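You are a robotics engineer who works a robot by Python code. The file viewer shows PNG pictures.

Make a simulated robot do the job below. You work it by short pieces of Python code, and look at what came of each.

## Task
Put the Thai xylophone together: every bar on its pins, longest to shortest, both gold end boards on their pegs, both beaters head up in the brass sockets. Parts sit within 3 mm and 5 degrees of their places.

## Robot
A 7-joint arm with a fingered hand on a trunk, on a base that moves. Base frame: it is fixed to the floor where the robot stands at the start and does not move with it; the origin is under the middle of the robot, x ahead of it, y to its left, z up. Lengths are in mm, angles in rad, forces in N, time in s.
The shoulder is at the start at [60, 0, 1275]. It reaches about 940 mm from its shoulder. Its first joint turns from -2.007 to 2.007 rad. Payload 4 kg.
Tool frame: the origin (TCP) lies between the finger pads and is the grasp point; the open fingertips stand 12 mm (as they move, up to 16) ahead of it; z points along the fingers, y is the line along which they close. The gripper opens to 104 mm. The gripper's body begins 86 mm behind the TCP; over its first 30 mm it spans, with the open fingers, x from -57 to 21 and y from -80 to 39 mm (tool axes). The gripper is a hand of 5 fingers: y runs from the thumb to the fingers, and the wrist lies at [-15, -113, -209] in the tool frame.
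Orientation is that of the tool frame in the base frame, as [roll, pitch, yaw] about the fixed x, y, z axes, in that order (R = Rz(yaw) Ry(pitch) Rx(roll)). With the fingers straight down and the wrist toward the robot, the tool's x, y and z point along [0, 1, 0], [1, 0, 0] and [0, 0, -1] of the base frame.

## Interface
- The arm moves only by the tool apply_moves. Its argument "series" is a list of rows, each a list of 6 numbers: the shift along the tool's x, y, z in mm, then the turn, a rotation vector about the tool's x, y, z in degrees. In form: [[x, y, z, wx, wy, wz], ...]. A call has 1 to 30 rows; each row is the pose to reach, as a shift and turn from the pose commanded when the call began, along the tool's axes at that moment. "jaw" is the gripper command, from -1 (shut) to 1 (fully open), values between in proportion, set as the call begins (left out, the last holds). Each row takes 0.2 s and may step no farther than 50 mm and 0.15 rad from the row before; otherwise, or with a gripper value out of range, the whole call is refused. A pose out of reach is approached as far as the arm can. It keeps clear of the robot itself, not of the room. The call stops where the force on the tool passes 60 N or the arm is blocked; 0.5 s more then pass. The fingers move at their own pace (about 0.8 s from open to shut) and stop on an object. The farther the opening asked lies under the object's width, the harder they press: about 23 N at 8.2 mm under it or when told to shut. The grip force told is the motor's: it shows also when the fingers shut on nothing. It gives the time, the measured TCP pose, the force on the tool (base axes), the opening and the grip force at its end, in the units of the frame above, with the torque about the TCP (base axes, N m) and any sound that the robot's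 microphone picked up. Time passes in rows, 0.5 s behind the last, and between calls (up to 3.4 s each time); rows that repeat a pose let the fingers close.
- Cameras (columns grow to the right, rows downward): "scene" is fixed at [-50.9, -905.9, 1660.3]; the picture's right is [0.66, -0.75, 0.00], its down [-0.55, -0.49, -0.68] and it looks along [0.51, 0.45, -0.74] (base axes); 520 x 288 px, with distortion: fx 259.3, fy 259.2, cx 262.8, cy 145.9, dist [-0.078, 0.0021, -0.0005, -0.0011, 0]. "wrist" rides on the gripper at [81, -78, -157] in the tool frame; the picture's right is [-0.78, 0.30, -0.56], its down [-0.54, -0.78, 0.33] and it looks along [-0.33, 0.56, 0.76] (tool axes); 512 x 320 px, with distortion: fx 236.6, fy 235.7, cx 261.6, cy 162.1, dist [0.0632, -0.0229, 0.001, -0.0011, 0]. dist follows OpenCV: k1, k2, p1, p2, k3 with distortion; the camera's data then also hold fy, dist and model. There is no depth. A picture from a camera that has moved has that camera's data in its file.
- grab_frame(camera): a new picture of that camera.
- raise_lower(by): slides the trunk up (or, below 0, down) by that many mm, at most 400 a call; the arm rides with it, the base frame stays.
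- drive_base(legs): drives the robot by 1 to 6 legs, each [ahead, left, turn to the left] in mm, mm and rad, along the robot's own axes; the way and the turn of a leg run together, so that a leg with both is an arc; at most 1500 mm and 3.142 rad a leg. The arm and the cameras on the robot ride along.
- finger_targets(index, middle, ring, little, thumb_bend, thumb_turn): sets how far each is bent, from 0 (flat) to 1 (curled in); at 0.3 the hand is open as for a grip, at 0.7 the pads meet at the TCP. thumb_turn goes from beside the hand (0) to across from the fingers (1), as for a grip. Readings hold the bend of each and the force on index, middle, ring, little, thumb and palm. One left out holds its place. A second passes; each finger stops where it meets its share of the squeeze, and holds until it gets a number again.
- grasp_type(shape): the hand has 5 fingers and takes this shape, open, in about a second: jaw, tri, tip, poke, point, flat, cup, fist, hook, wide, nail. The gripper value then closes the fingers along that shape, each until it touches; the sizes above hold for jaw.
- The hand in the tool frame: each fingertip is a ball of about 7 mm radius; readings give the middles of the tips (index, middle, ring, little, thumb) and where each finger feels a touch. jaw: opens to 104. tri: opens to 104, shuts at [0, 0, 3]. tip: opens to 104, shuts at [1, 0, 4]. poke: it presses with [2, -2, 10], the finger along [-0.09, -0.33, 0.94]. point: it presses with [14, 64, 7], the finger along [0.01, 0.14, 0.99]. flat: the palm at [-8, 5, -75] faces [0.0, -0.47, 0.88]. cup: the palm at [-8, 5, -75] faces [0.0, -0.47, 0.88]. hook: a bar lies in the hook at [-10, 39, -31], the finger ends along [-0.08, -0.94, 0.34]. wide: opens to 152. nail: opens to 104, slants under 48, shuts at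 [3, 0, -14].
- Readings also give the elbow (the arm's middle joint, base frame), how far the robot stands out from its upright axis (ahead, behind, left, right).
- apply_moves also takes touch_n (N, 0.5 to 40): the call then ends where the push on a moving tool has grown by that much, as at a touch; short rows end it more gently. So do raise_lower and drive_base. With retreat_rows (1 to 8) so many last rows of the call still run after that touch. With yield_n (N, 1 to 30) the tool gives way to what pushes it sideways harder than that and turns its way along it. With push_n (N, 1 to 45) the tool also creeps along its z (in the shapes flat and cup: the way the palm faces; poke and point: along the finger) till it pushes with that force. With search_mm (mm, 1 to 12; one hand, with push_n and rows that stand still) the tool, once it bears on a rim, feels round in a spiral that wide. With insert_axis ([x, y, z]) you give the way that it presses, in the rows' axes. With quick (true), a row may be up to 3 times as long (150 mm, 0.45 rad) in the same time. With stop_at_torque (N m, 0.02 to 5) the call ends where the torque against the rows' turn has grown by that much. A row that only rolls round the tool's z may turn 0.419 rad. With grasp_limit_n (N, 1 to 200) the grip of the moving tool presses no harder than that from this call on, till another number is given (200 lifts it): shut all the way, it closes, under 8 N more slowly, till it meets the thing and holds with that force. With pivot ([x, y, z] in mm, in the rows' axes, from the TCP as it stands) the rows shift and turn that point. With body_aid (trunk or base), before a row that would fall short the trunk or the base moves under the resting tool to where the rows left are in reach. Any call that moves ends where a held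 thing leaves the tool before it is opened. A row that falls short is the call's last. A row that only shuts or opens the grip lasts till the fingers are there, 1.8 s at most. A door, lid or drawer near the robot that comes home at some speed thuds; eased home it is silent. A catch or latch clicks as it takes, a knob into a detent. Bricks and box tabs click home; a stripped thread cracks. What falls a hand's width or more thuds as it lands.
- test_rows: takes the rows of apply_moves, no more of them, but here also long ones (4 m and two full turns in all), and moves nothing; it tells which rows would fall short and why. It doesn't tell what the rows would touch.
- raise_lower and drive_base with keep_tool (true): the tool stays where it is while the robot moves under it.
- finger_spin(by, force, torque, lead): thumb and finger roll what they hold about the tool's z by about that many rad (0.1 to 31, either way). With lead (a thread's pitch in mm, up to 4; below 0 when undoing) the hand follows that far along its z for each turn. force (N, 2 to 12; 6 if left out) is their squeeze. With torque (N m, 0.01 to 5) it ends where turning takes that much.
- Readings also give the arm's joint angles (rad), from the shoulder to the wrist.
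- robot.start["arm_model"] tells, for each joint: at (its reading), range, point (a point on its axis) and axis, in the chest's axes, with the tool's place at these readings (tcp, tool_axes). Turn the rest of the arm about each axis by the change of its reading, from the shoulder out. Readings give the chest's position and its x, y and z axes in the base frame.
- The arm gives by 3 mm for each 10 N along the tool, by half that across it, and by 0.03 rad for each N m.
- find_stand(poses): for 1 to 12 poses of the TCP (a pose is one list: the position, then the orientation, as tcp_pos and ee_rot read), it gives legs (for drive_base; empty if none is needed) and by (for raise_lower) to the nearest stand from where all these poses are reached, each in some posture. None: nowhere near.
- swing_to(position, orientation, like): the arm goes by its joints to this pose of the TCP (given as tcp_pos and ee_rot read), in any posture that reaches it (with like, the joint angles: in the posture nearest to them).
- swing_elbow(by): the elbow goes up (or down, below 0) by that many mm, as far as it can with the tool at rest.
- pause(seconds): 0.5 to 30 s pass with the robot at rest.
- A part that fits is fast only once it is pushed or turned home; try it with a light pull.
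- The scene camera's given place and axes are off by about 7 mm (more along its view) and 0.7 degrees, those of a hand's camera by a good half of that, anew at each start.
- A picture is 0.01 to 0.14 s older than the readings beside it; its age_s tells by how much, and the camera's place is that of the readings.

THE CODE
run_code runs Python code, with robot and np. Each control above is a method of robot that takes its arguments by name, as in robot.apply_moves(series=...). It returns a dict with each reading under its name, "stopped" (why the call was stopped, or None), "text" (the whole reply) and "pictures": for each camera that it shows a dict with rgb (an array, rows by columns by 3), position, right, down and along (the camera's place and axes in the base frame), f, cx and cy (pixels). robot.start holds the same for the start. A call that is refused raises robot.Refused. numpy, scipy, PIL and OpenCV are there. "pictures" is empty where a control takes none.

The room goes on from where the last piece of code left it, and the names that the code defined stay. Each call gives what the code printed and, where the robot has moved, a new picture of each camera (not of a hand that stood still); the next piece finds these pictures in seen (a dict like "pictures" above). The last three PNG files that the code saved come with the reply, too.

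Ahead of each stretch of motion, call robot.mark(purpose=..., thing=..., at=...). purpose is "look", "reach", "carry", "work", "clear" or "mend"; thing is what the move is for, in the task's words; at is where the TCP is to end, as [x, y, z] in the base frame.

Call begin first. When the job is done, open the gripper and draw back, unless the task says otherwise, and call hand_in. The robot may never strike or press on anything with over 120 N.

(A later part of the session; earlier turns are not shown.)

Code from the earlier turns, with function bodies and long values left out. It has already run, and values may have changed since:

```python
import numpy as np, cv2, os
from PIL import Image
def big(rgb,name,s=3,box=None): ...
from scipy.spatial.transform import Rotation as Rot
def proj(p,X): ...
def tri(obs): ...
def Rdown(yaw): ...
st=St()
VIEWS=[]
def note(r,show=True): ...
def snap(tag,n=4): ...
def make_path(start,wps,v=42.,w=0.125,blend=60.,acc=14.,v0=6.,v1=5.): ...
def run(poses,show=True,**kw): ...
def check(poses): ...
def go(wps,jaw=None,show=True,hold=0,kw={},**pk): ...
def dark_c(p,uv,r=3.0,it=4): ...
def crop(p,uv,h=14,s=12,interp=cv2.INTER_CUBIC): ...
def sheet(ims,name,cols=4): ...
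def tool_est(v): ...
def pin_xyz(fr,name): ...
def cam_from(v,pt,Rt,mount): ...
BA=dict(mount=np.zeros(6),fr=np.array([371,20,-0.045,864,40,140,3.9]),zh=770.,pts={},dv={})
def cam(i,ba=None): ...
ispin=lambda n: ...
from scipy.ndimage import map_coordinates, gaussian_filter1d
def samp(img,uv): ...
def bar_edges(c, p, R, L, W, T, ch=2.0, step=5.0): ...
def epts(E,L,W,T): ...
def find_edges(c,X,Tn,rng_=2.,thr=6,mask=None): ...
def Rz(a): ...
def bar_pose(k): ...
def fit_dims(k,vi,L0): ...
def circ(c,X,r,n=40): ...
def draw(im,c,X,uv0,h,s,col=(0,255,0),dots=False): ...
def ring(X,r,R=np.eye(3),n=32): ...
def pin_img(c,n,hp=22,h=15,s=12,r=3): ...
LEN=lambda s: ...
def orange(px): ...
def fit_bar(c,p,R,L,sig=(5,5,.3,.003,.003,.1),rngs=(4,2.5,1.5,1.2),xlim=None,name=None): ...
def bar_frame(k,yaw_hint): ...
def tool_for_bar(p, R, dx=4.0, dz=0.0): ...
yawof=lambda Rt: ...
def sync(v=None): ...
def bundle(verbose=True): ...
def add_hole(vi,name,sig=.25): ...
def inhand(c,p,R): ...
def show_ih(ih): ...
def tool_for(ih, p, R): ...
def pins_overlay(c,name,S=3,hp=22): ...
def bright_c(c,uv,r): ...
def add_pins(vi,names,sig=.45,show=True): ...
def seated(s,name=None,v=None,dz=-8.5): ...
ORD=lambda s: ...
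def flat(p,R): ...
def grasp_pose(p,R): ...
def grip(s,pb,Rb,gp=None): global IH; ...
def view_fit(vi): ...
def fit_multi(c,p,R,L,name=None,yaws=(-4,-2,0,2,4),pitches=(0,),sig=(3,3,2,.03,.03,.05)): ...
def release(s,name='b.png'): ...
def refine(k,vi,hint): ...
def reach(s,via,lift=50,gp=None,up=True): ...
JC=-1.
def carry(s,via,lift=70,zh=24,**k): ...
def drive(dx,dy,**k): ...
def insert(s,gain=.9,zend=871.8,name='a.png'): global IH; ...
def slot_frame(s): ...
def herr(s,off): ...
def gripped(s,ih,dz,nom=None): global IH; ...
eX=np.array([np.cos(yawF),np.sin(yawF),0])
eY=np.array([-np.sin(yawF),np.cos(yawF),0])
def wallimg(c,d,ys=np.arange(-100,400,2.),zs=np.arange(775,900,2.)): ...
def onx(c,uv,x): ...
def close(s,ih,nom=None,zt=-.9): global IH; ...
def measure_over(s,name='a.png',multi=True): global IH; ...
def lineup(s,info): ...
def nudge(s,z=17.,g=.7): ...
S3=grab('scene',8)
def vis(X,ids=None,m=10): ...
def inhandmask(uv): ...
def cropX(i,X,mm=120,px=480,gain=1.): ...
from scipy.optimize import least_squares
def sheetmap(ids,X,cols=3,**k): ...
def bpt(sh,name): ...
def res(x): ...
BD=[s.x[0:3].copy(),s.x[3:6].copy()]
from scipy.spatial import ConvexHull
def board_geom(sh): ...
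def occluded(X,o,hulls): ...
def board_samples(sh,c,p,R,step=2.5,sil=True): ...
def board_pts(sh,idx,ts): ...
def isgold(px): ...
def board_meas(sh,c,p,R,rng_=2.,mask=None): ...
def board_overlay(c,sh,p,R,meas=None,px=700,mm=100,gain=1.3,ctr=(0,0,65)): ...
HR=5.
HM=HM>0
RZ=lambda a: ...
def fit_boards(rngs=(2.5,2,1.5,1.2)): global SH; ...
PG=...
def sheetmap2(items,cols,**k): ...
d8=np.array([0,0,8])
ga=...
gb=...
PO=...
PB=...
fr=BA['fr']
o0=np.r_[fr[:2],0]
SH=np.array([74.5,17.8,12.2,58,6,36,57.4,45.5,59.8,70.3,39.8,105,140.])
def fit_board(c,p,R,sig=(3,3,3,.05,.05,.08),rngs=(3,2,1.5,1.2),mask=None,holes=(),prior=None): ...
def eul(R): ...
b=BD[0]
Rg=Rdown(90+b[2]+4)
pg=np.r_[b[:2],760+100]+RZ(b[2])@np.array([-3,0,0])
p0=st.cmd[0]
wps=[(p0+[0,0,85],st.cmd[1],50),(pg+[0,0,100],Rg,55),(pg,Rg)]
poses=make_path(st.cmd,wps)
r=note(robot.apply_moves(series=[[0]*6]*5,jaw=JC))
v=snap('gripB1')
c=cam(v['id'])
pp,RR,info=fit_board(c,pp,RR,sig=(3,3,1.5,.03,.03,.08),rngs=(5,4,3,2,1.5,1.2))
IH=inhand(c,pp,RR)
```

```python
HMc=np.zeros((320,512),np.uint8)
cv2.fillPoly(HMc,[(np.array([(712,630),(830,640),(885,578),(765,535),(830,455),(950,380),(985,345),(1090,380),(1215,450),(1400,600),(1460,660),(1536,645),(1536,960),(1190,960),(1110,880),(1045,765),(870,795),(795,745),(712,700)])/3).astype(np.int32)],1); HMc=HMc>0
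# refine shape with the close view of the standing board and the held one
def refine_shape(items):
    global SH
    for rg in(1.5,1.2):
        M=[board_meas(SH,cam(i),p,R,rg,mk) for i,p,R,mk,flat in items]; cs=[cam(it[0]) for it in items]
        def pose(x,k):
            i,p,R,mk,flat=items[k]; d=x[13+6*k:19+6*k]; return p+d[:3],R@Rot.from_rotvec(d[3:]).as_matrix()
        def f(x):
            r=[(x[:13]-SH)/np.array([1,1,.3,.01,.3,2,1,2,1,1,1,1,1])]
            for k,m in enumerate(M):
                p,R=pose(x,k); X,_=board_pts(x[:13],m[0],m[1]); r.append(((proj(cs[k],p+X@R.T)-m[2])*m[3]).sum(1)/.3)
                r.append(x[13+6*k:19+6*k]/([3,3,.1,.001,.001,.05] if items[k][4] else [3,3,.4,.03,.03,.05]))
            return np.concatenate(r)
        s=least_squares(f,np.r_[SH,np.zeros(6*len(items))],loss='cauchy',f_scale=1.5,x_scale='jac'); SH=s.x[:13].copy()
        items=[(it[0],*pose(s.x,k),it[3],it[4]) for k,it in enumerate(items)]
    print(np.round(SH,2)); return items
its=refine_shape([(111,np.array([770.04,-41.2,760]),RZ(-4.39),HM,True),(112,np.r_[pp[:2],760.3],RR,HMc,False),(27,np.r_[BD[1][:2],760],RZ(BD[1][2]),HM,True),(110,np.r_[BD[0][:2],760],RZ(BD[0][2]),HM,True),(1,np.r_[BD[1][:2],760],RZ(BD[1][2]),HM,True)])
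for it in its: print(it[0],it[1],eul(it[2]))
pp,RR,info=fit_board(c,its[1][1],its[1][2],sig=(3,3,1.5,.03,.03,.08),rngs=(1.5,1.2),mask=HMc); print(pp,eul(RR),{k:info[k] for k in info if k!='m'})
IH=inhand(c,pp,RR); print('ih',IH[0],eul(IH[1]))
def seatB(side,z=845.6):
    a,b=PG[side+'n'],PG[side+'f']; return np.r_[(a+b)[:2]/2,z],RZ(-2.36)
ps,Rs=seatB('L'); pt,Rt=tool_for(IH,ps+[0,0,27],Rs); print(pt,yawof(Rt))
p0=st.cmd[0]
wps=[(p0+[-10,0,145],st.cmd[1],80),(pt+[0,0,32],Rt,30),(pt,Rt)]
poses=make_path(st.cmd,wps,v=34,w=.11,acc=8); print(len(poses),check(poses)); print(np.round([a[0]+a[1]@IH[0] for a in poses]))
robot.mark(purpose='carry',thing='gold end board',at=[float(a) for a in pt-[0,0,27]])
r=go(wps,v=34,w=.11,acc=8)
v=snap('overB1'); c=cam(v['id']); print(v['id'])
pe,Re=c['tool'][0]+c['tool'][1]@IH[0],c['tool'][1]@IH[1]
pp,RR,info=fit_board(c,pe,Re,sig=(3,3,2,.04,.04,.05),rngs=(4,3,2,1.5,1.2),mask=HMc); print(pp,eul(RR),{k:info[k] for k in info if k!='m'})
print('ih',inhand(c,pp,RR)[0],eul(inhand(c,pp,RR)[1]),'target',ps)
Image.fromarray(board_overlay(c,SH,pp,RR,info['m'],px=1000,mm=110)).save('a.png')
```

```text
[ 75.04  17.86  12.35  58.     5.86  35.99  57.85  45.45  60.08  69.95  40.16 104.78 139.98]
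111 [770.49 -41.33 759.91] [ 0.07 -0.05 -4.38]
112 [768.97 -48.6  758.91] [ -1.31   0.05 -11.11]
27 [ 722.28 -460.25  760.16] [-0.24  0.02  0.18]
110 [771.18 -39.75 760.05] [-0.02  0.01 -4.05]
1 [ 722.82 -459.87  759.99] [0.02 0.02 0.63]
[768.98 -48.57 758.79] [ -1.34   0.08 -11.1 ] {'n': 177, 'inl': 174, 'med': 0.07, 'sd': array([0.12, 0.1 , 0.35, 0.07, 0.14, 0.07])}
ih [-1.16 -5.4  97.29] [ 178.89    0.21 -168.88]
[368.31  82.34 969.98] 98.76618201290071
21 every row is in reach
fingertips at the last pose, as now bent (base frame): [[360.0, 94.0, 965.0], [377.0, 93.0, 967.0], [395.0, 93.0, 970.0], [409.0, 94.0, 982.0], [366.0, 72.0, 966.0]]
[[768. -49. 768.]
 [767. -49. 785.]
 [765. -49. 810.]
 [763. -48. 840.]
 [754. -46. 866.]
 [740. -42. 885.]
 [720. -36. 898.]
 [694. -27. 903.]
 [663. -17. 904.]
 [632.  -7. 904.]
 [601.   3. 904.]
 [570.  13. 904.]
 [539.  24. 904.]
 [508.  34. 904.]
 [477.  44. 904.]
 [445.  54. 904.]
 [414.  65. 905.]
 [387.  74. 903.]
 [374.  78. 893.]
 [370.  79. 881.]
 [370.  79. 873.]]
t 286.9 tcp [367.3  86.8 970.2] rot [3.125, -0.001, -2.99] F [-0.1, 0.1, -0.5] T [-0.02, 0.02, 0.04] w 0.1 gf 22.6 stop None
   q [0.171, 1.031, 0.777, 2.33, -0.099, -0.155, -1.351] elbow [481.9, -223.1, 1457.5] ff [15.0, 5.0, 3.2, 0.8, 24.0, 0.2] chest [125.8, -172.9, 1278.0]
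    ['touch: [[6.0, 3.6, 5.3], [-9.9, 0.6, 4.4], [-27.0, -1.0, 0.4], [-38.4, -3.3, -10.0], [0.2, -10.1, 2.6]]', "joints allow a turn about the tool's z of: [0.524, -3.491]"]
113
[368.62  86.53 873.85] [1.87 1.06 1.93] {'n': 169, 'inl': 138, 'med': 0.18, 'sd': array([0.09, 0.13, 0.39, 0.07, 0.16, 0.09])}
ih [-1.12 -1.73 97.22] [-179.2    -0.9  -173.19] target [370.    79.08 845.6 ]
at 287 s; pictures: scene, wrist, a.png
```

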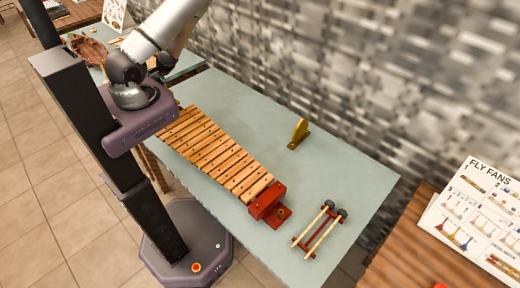

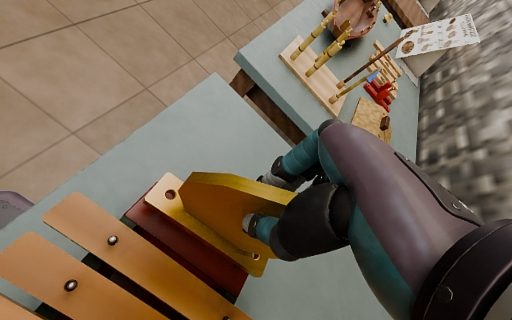

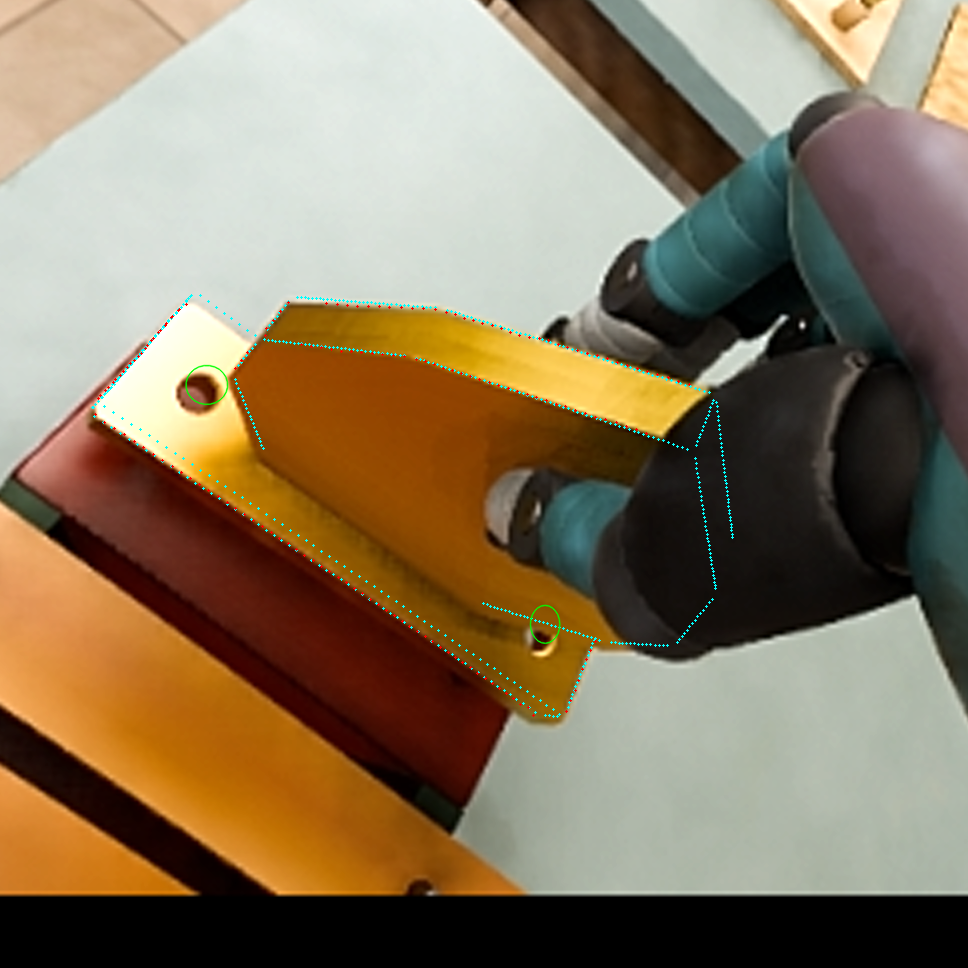

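```python
vi=113
add_pins(vi,['n1','n2','n3','f1','f2']); view_fit(vi); c=cam(vi)
def hole_meas(c,p,R,sx,rg=2.,mask=None):
    a=np.linspace(0,2*np.pi,24,endpoint=False); X=np.c_[sx*SH[3]+HR*np.cos(a),HR*np.sin(a),np.full(24,SH[2])]; T=np.c_[-np.sin(a),np.cos(a),0*a]
    hulls=[ConvexHull(V).equations for V in board_geom(SH)[1]][:1]; o=R.T@(c['position']-p)
    vis_=~occluded(X,o,hulls)
    uv=proj(c,p+X@R.T); t=proj(c,p+(X+T*.1)@R.T)-uv; t/=np.linalg.norm(t,axis=1,keepdims=True); n=np.c_[-t[:,1],t[:,0]]
    s=np.arange(-rg-1,rg+1.01,.125); pr=samp(c['rgb'],uv[:,None,:]+n[:,None,:]*s[None,:,None])
    g=np.linalg.norm(gaussian_filter1d(pr,4,axis=1,order=1)*8,axis=2)[:,8:-8]; j=g.argmax(1); ok=vis_&(j>0)&(j<g.shape[1]-1)&(g.max(1)>8)
    return X[ok],(uv+n*s[8:-8][j][:,None])[ok],n[ok]
def fit_board(c,p,R,sig=(3,3,3,.05,.05,.08),rngs=(3,2,1.5,1.2),mask=None,holes=(-1,),prior=None):
    p0,R0=prior or (p,R); mask=HMc if mask is None else mask
    x=np.r_[p-p0,Rot.from_matrix(R0.T@R).as_rotvec()]
    pose=lambda x:(p0+x[:3],R0@Rot.from_rotvec(x[3:]).as_matrix())
    for rg in rngs:
        m=board_meas(SH,c,*pose(x),rg,mask); X,_=board_pts(SH,m[0],m[1]); M,N=m[2],m[3]; W=np.ones(len(X))
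        for sx in holes:
            h=hole_meas(c,*pose(x),sx,min(rg,2.5)); X=np.r_[X,h[0]]; M=np.r_[M,h[1]]; N=np.r_[N,h[2]]; W=np.r_[W,np.full(len(h[0]),1.5)]
        def f(x):
            pp,RR=pose(x); return np.r_[((proj(c,pp+X@RR.T)-M)*N).sum(1)*W/.4,x/np.array(sig)]
        s=least_squares(f,x,loss='cauchy',f_scale=1.5,x_scale=[1,1,1,.01,.01,.01]); x=s.x
    e=np.abs(s.fun[:len(X)])*.4/W; sd=np.sqrt(np.diag(np.linalg.pinv(s.jac.T@s.jac)))
    return (*pose(x),dict(n=len(e),inl=int((e<.4).sum()),med=round(float(np.median(e)),2),sd=np.round(sd*[1,1,1,57.3,57.3,57.3],2),m=(0,0,M,N)))
def fit_board_multi(c,p,R,piv=np.array([0,0,97.]),mask=None,sig=(3,3,2,.06,.06,.08),rolls=(-2,-1,0,1,2,3),yaws=(-2,0,2,4,6)):
    out=[]
    for a in rolls:
        for b in yaws:
            R1=R@Rot.from_rotvec(np.radians([a,0,b])).as_matrix(); p1=p+R@piv-R1@piv
            try: out.append(fit_board(c,p1,R1,sig=sig,rngs=(3,2,1.2),mask=mask,prior=(p,R)))
            except Exception as e: pass
    out.sort(key=lambda a:-a[2]['inl']); print([o[2]['inl'] for o in out[:8]])
    return fit_board(c,out[0][0],out[0][1],sig=sig,rngs=(1.2,1.2),mask=mask,prior=(p,R))
def rep(c,pp,RR,info,side):
    print(pp,eul(RR),{k:info[k] for k in info if k!='m'}); ih=inhand(c,pp,RR); print('ih',ih[0],eul(ih[1]))
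    for sx,n in((-1,'n'),(1,'f')): h=pp+RR@np.array([sx*58,0,0]); print(' hole',n,'bottom',np.round(h,2),'minus peg',np.round(h[:2]-PG[side+n][:2],2))
    Image.fromarray(board_overlay(c,SH,pp,RR,info['m'],px=1300,mm=100,gain=1.1,ctr=(0,0,45))).save('a.png'); return ih
pe,Re=c['tool'][0]+c['tool'][1]@IH[0],c['tool'][1]@IH[1]
pp,RR,info=fit_board_multi(c,pe,Re); ih=rep(c,pp,RR,info,'L')
```

```text
113 {'n1': array([-0.27,  0.89]), 'n2': array([-0.3 ,  1.28])}
view corr [-0.34  0.63 -0.    0.14  0.09 -0.2 ] res [ 0.03  0.   -0.04 -0.18]
[163, 162, 162, 161, 160, 160, 160, 160]
[368.22  83.76 873.89] [0.32 1.05 1.8 ] {'n': 179, 'inl': 160, 'med': 0.08, 'sd': array([0.08, 0.13, 0.34, 0.07, 0.11, 0.08])}
ih [-0.54 -5.1  97.11] [ 179.24   -0.88 -173.07]
 hole n bottom [310.25  81.94 874.96] minus peg [-1.91  0.12]
 hole f bottom [426.18  85.58 872.83] minus peg [-1.67  9.25]
at 287 s; pictures: a.png
```

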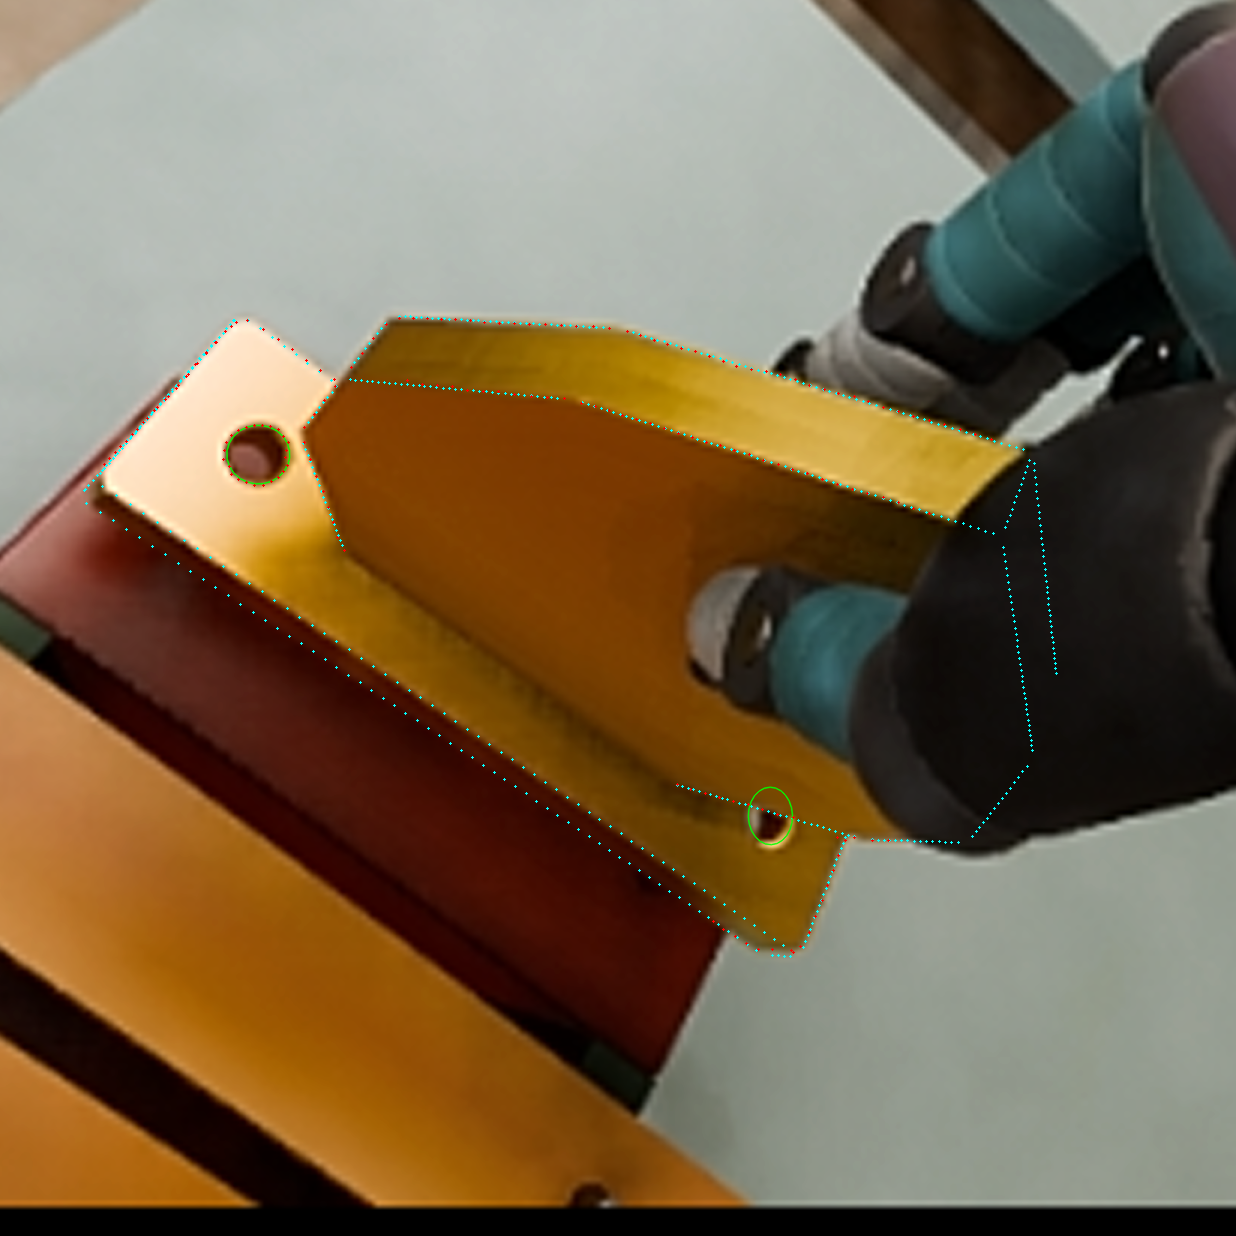

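```python
IH=ih; sync()
pt,Rt=tool_for(IH,ps+[0,0,21.5],Rs); print(pt-st.cmd[0],yawof(Rt))
r=go([(pt,Rt)],v=10,w=.05,acc=4,v0=3,v1=2)
def lookB(tag,pins,side):
    global IH
    v=snap(tag); vi=v['id']; 
    if any(a is not None for a in add_pins(vi,pins).values()): view_fit(vi)
    c=cam(vi)
    pe,Re=c['tool'][0]+c['tool'][1]@IH[0],c['tool'][1]@IH[1]
    pp,RR,info=fit_board_multi(c,pe,Re,rolls=(-1,0,1),yaws=(-1.5,0,1.5)); IH=rep(c,pp,RR,info,side)
    uv=proj(c,PG[side+'n'])[0]; im=crop(c,uv,16,20); im2=im.copy(); a=np.linspace(0,2*np.pi,40)
    for z,rr,col in((863.5,2,(0,255,0)),(861,4,(0,255,0))): draw(im2,c,np.c_[PG[side+'n'][0]+rr*np.cos(a),PG[side+'n'][1]+rr*np.sin(a),0*a+z],uv,16,20,col)
    for z in(0,SH[2]): draw(im2,c,pp+np.c_[-58+HR*np.cos(a),HR*np.sin(a),0*a+z]@RR.T,uv,16,20,(0,255,255))
    sheet([im,im2],'b.png',2)
    return c,pp,RR
c,pp,RR=lookB('overB1',['n1','n2','n3','f1','f2'],'L')
```

```text
[ 0.26 -4.01 -6.85] 94.57136454175608
t 288.0 tcp [366.4  83.4 963.8] rot [3.133, 0.018, -3.062] F [-0.4, -0.6, -1.0] T [0.0, -0.02, -0.01] w 0.1 gf 23.6 stop None
   q [0.147, 1.038, 0.744, 2.361, -0.073, -0.264, -1.335] elbow [481.7, -212.0, 1454.0] ff [15.1, 5.0, 3.2, 0.9, 24.0, 0.1] chest [125.6, -172.9, 1278.0]
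    ['touch: [[5.7, 2.6, 4.9], [-9.7, 1.4, 3.6], [-27.3, -1.2, 0.4], [-39.0, -3.3, -10.0], [-0.5, -10.3, 3.3]]', "joints allow a turn about the tool's z of: [0.349, -3.665]"]
114 {'n1': array([ 0.24, -0.36]), 'n2': array([ 0.51, -0.65]), 'f1': array([-0.27, -0.15])}
view corr [-0.02 -0.3   0.24 -0.12 -0.04  0.32] res [ 0.01  0.03 -0.17  0.16  0.27 -0.2 ]
[165, 165, 165, 164, 164, 164, 142, 142]
[369.05  78.69 866.53] [-0.08 -0.12 -2.37] {'n': 180, 'inl': 164, 'med': 0.07, 'sd': array([0.08, 0.12, 0.32, 0.07, 0.11, 0.07])}
ih [-0.6  -4.97 97.32] [ 179.27   -0.85 -173.06]
 hole n bottom [311.1   81.09 866.4 ] minus peg [-1.06 -0.73]
 hole f bottom [427.    76.29 866.65] minus peg [-0.84 -0.04]
at 288 s; pictures: scene, wrist, a.png, b.png
```

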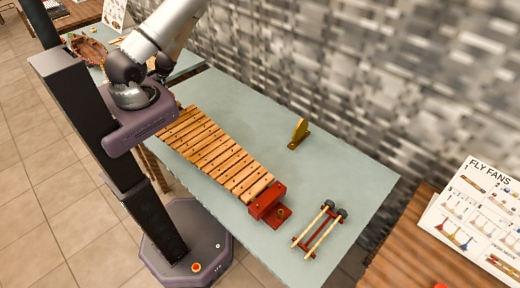

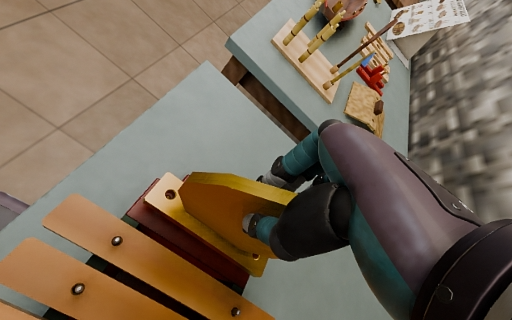

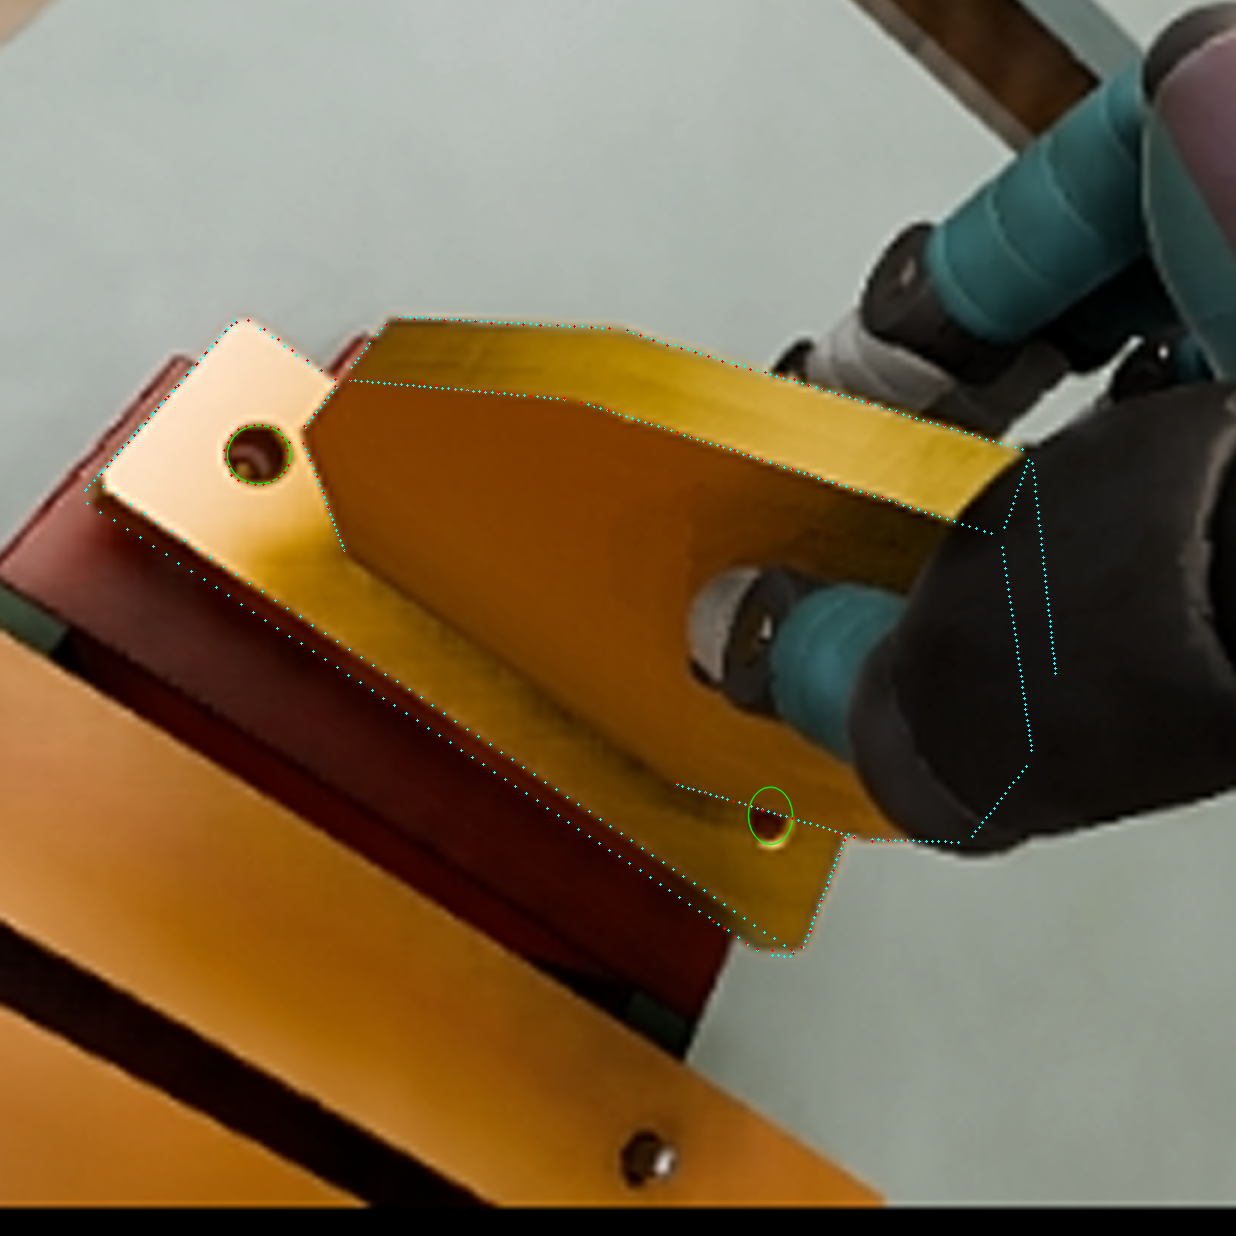

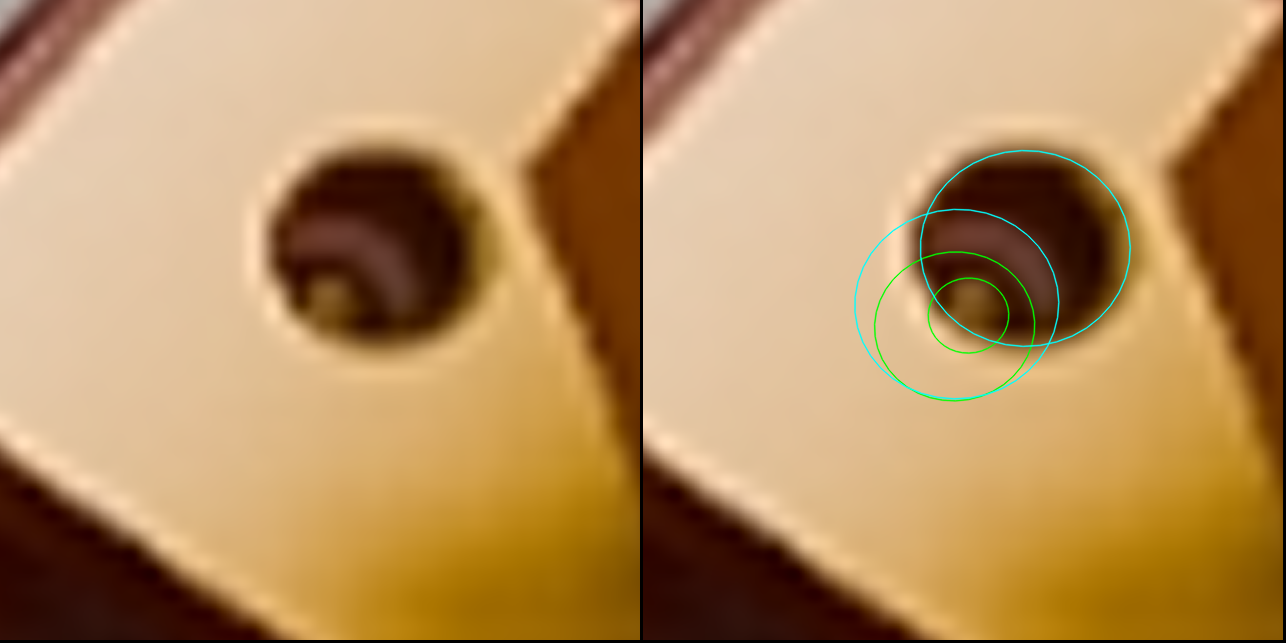

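```python
sync(); p0,R0=st.cmd
d=np.array([.9,.4,0])
poses=[(p0+d+[0,0,-z],R0) for z in(2,6,10,14,18,21,23,25)]
r=run(poses,touch_n=5.)
c,pp,RR=lookB('inB1',['n1','n2','n3','f1','f2'],'L')
```

```text
t 290.3 tcp [367.8  83.4 941.7] rot [3.133, 0.018, -3.064] F [-0.2, -0.6, 0.2] T [0.05, -0.04, -0.01] w 0.1 gf 23.0 stop stopped in row 8: the force on the tool changed by as much as was asked; the commanded pose now lies on the row's line, as far along as the tool got
   q [0.124, 1.117, 0.698, 2.327, -0.106, -0.3, -1.353] elbow [495.5, -208.0, 1430.1] ff [16.2, 4.5, 3.1, 1.2, 24.9, 0.0] chest [125.4, -173.1, 1277.9]
    ['touch: [[5.6, 2.3, 5.4], [-10.8, 1.3, 4.0], [-27.2, -0.8, 0.6], [-40.1, -3.3, -10.2], [-1.1, -10.0, 3.2]]', "joints allow a turn about the tool's z of: [0.349, -3.665]", "stopped in row 8: the force on the tool changed by as much as was asked; the commanded pose now lies on the row's line, as far along as the tool got"]
115 {'n1': array([-0.71, -0.41]), 'n2': array([-0.62, -0.79])}
view corr [ 0.56 -0.14  0.12 -0.05 -0.07  0.12] res [ 0.15 -0.1  -0.02  0.19]
[156, 156, 155, 154, 146, 145, 144, 142]
[371.06  79.01 844.25] [-0.13  0.04 -1.81] {'n': 174, 'inl': 156, 'med': 0.09, 'sd': array([0.09, 0.15, 0.33, 0.08, 0.11, 0.09])}
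ih [-0.73 -5.42 97.24] [ 179.21   -1.02 -173.66]
 hole n bottom [313.09  80.84 844.3 ] minus peg [ 0.93 -0.99]
 hole f bottom [429.03  77.18 844.21] minus peg [1.19 0.84]
at 290 s; pictures: scene, wrist, a.png, b.png
```

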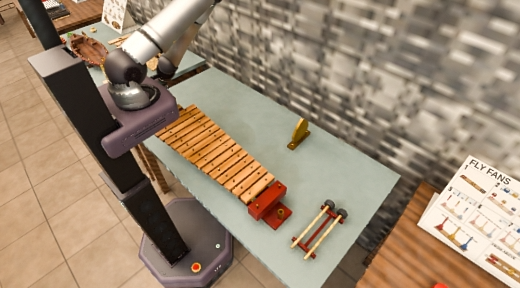

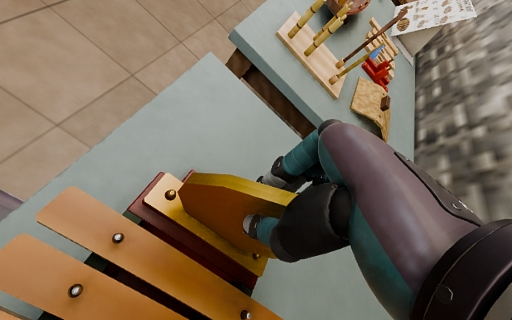

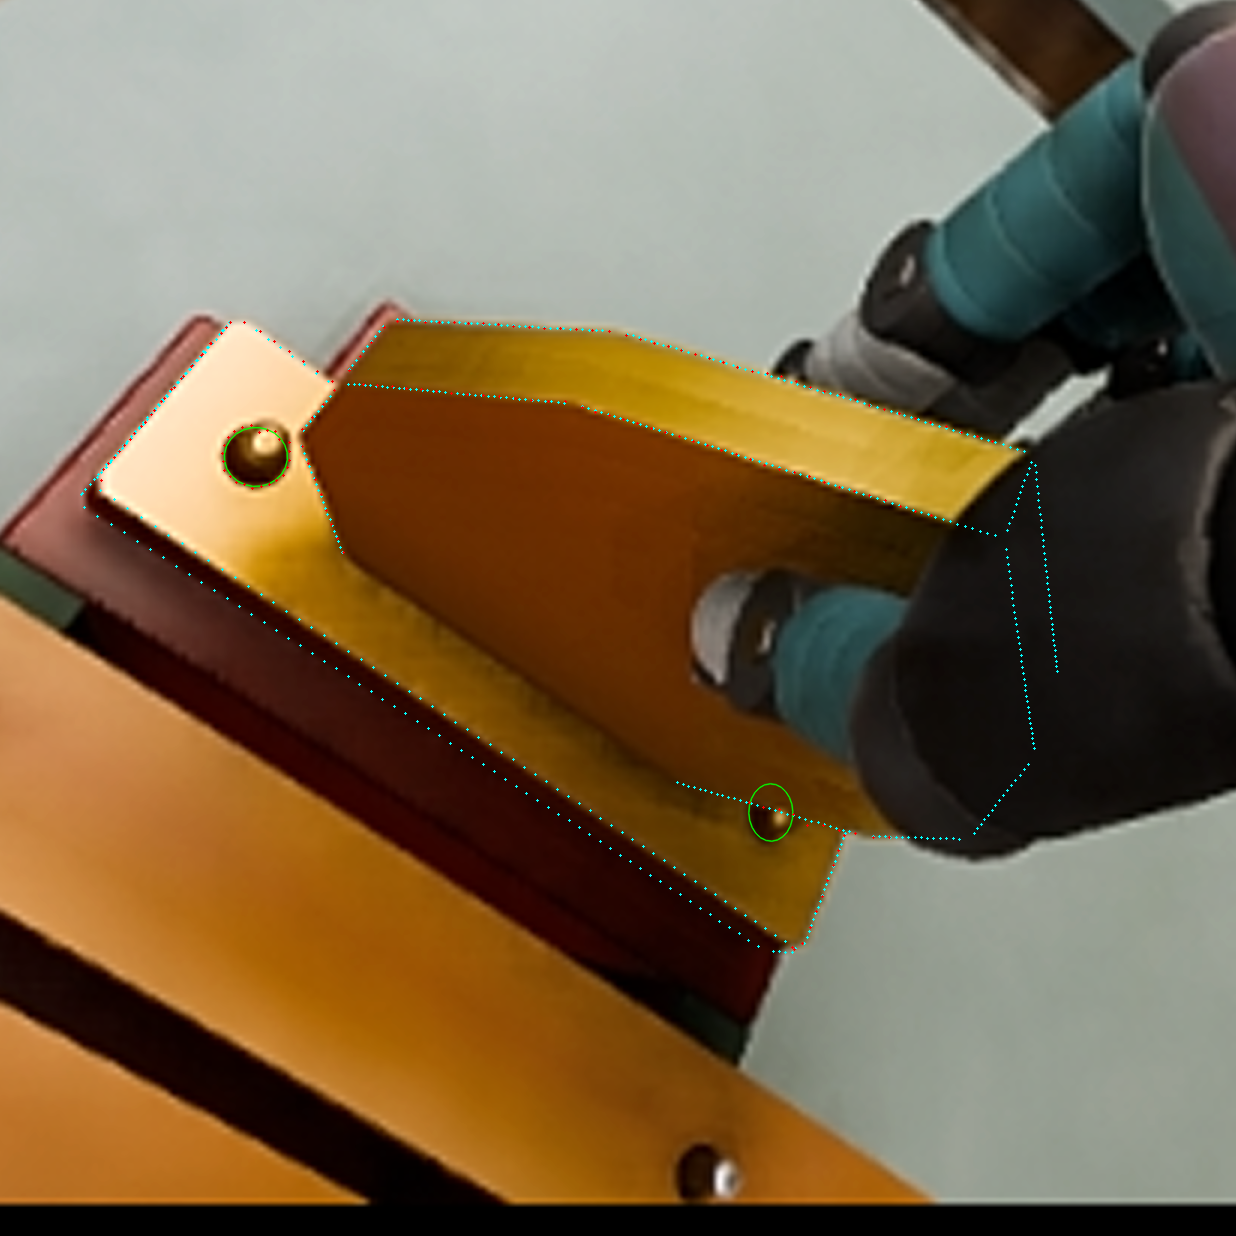

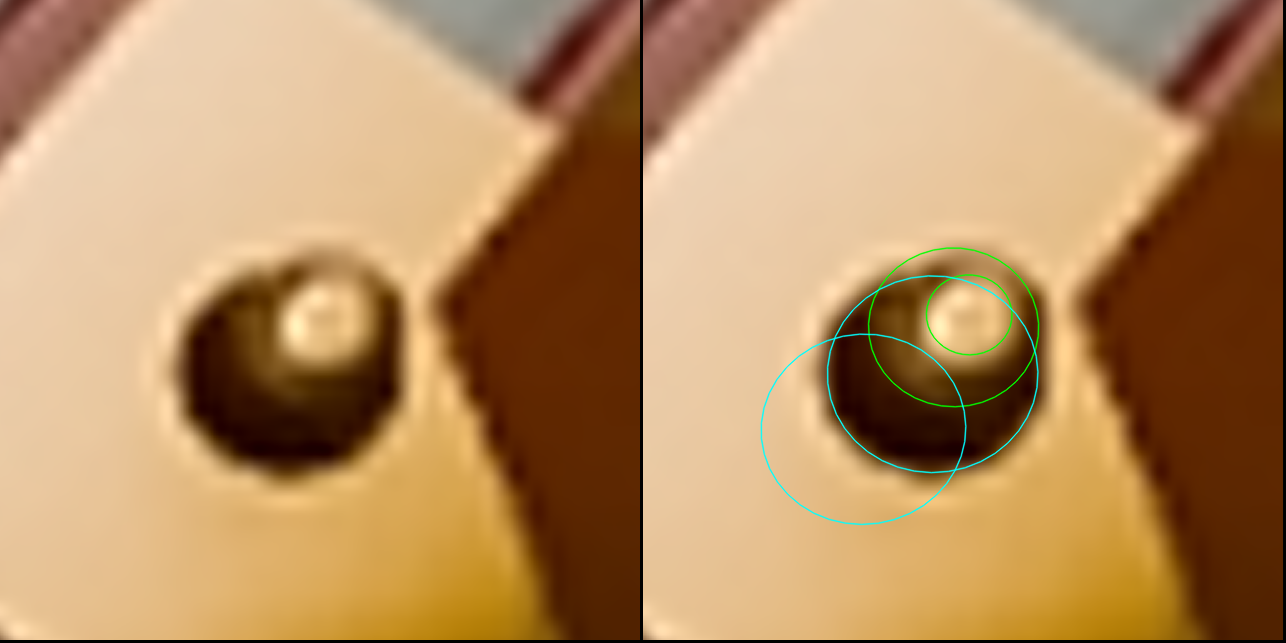

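```python
print(robot.start['arm_model'])
for nm,X in (('mid',(380,-790,795)),('head',(500,-790,795)),('tail',(270,-790,795)),('SR',(338,-650,816)),('SL',(372.6,138.4,815))):
    print(nm,[(a[0],int(a[2])) for a in vis(X,m=-5) if not HM[min(319,max(0,int(a[1][1]))),min(511,max(0,int(a[1][0])))]])
big(VIEWS[1]['rgb'],'a.png',8,box=(150,130,320,290)); big(VIEWS[0]['rgb'],'b.png',3); big(S3['rgb'],'c.png',10,box=(240,170,360,270))
```

```text
{'at': [1.68407, 0.83671, 0.18291, 1.3919, 0.6154, 1.00915, -1.91969], 'range': [[-1.95477, 1.95477], [-0.31416, 2.70526], [-2.56563, 2.56563], [0.03491, 2.6529], [-2.86234, 2.86234], [-2.00713, 2.00713], [-3.00197, 3.00197]], 'point': [[60.0, 1.5, -99.9], [60.0, 1.7, 0.1], [51.2, -75.7, 70.6], [30.6, -256.2, 234.9], [40.7, -345.4, 168.0], [62.0, -534.9, 25.6], [104.1, -535.0, -30.3]], 'axis': [[0.0, -0.0013, -1.0], [0.9936, -0.1131, 0.0001], [-0.084, -0.7368, 0.6709], [0.9908, 0.01, 0.135], [0.0895, -0.7964, -0.5981], [0.7505, -0.3408, 0.5662], [0.6019, -0.0013, -0.7986]], 'slides': [False, False, False, False, False, False, False], 'tcp': [175.5, -520.3, -183.6], 'tool_axes': [[0.0, 1.0, -0.0017], [1.0, 0.0, 0.0001], [0.0001, -0.0017, -1.0]]}
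mid [(1, 540)]
head [(2, 689)]
tail [(1, 507)]
SR [(0, 538), (1, 470)]
SL [(3, 360), (4, 351), (8, 315), (9, 293), (10, 294), (13, 349), (14, 342), (15, 332), (16, 332), (19, 374), (20, 365), (21, 365), (24, 406), (25, 395), (26, 395), (29, 437), (30, 429), (31, 429), (37, 469), (38, 462), (39, 462), (40, 462), (41, 738), (44, 503), (45, 497), (46, 501), (47, 499), (48, 500), (51, 540), (52, 539), (53, 532), (54, 533), (58, 576), (59, 576), (60, 570), (61, 571), (65, 617), (66, 613), (67, 607), (68, 607), (71, 651), (72, 648), (73, 643), (74, 644), (77, 688), (78, 687), (79, 682), (80, 683), (81, 469), (89, 723), (90, 721), (91, 719), (92, 723), (93, 723), (94, 723), (95, 718), (96, 719), (99, 762), (100, 765), (101, 767), (102, 764), (103, 764), (107, 801), (108, 799), (109, 794), (110, 794), (113, 353), (114, 348), (115, 328)]
at 290 s; pictures: a.png, b.png, c.png
```

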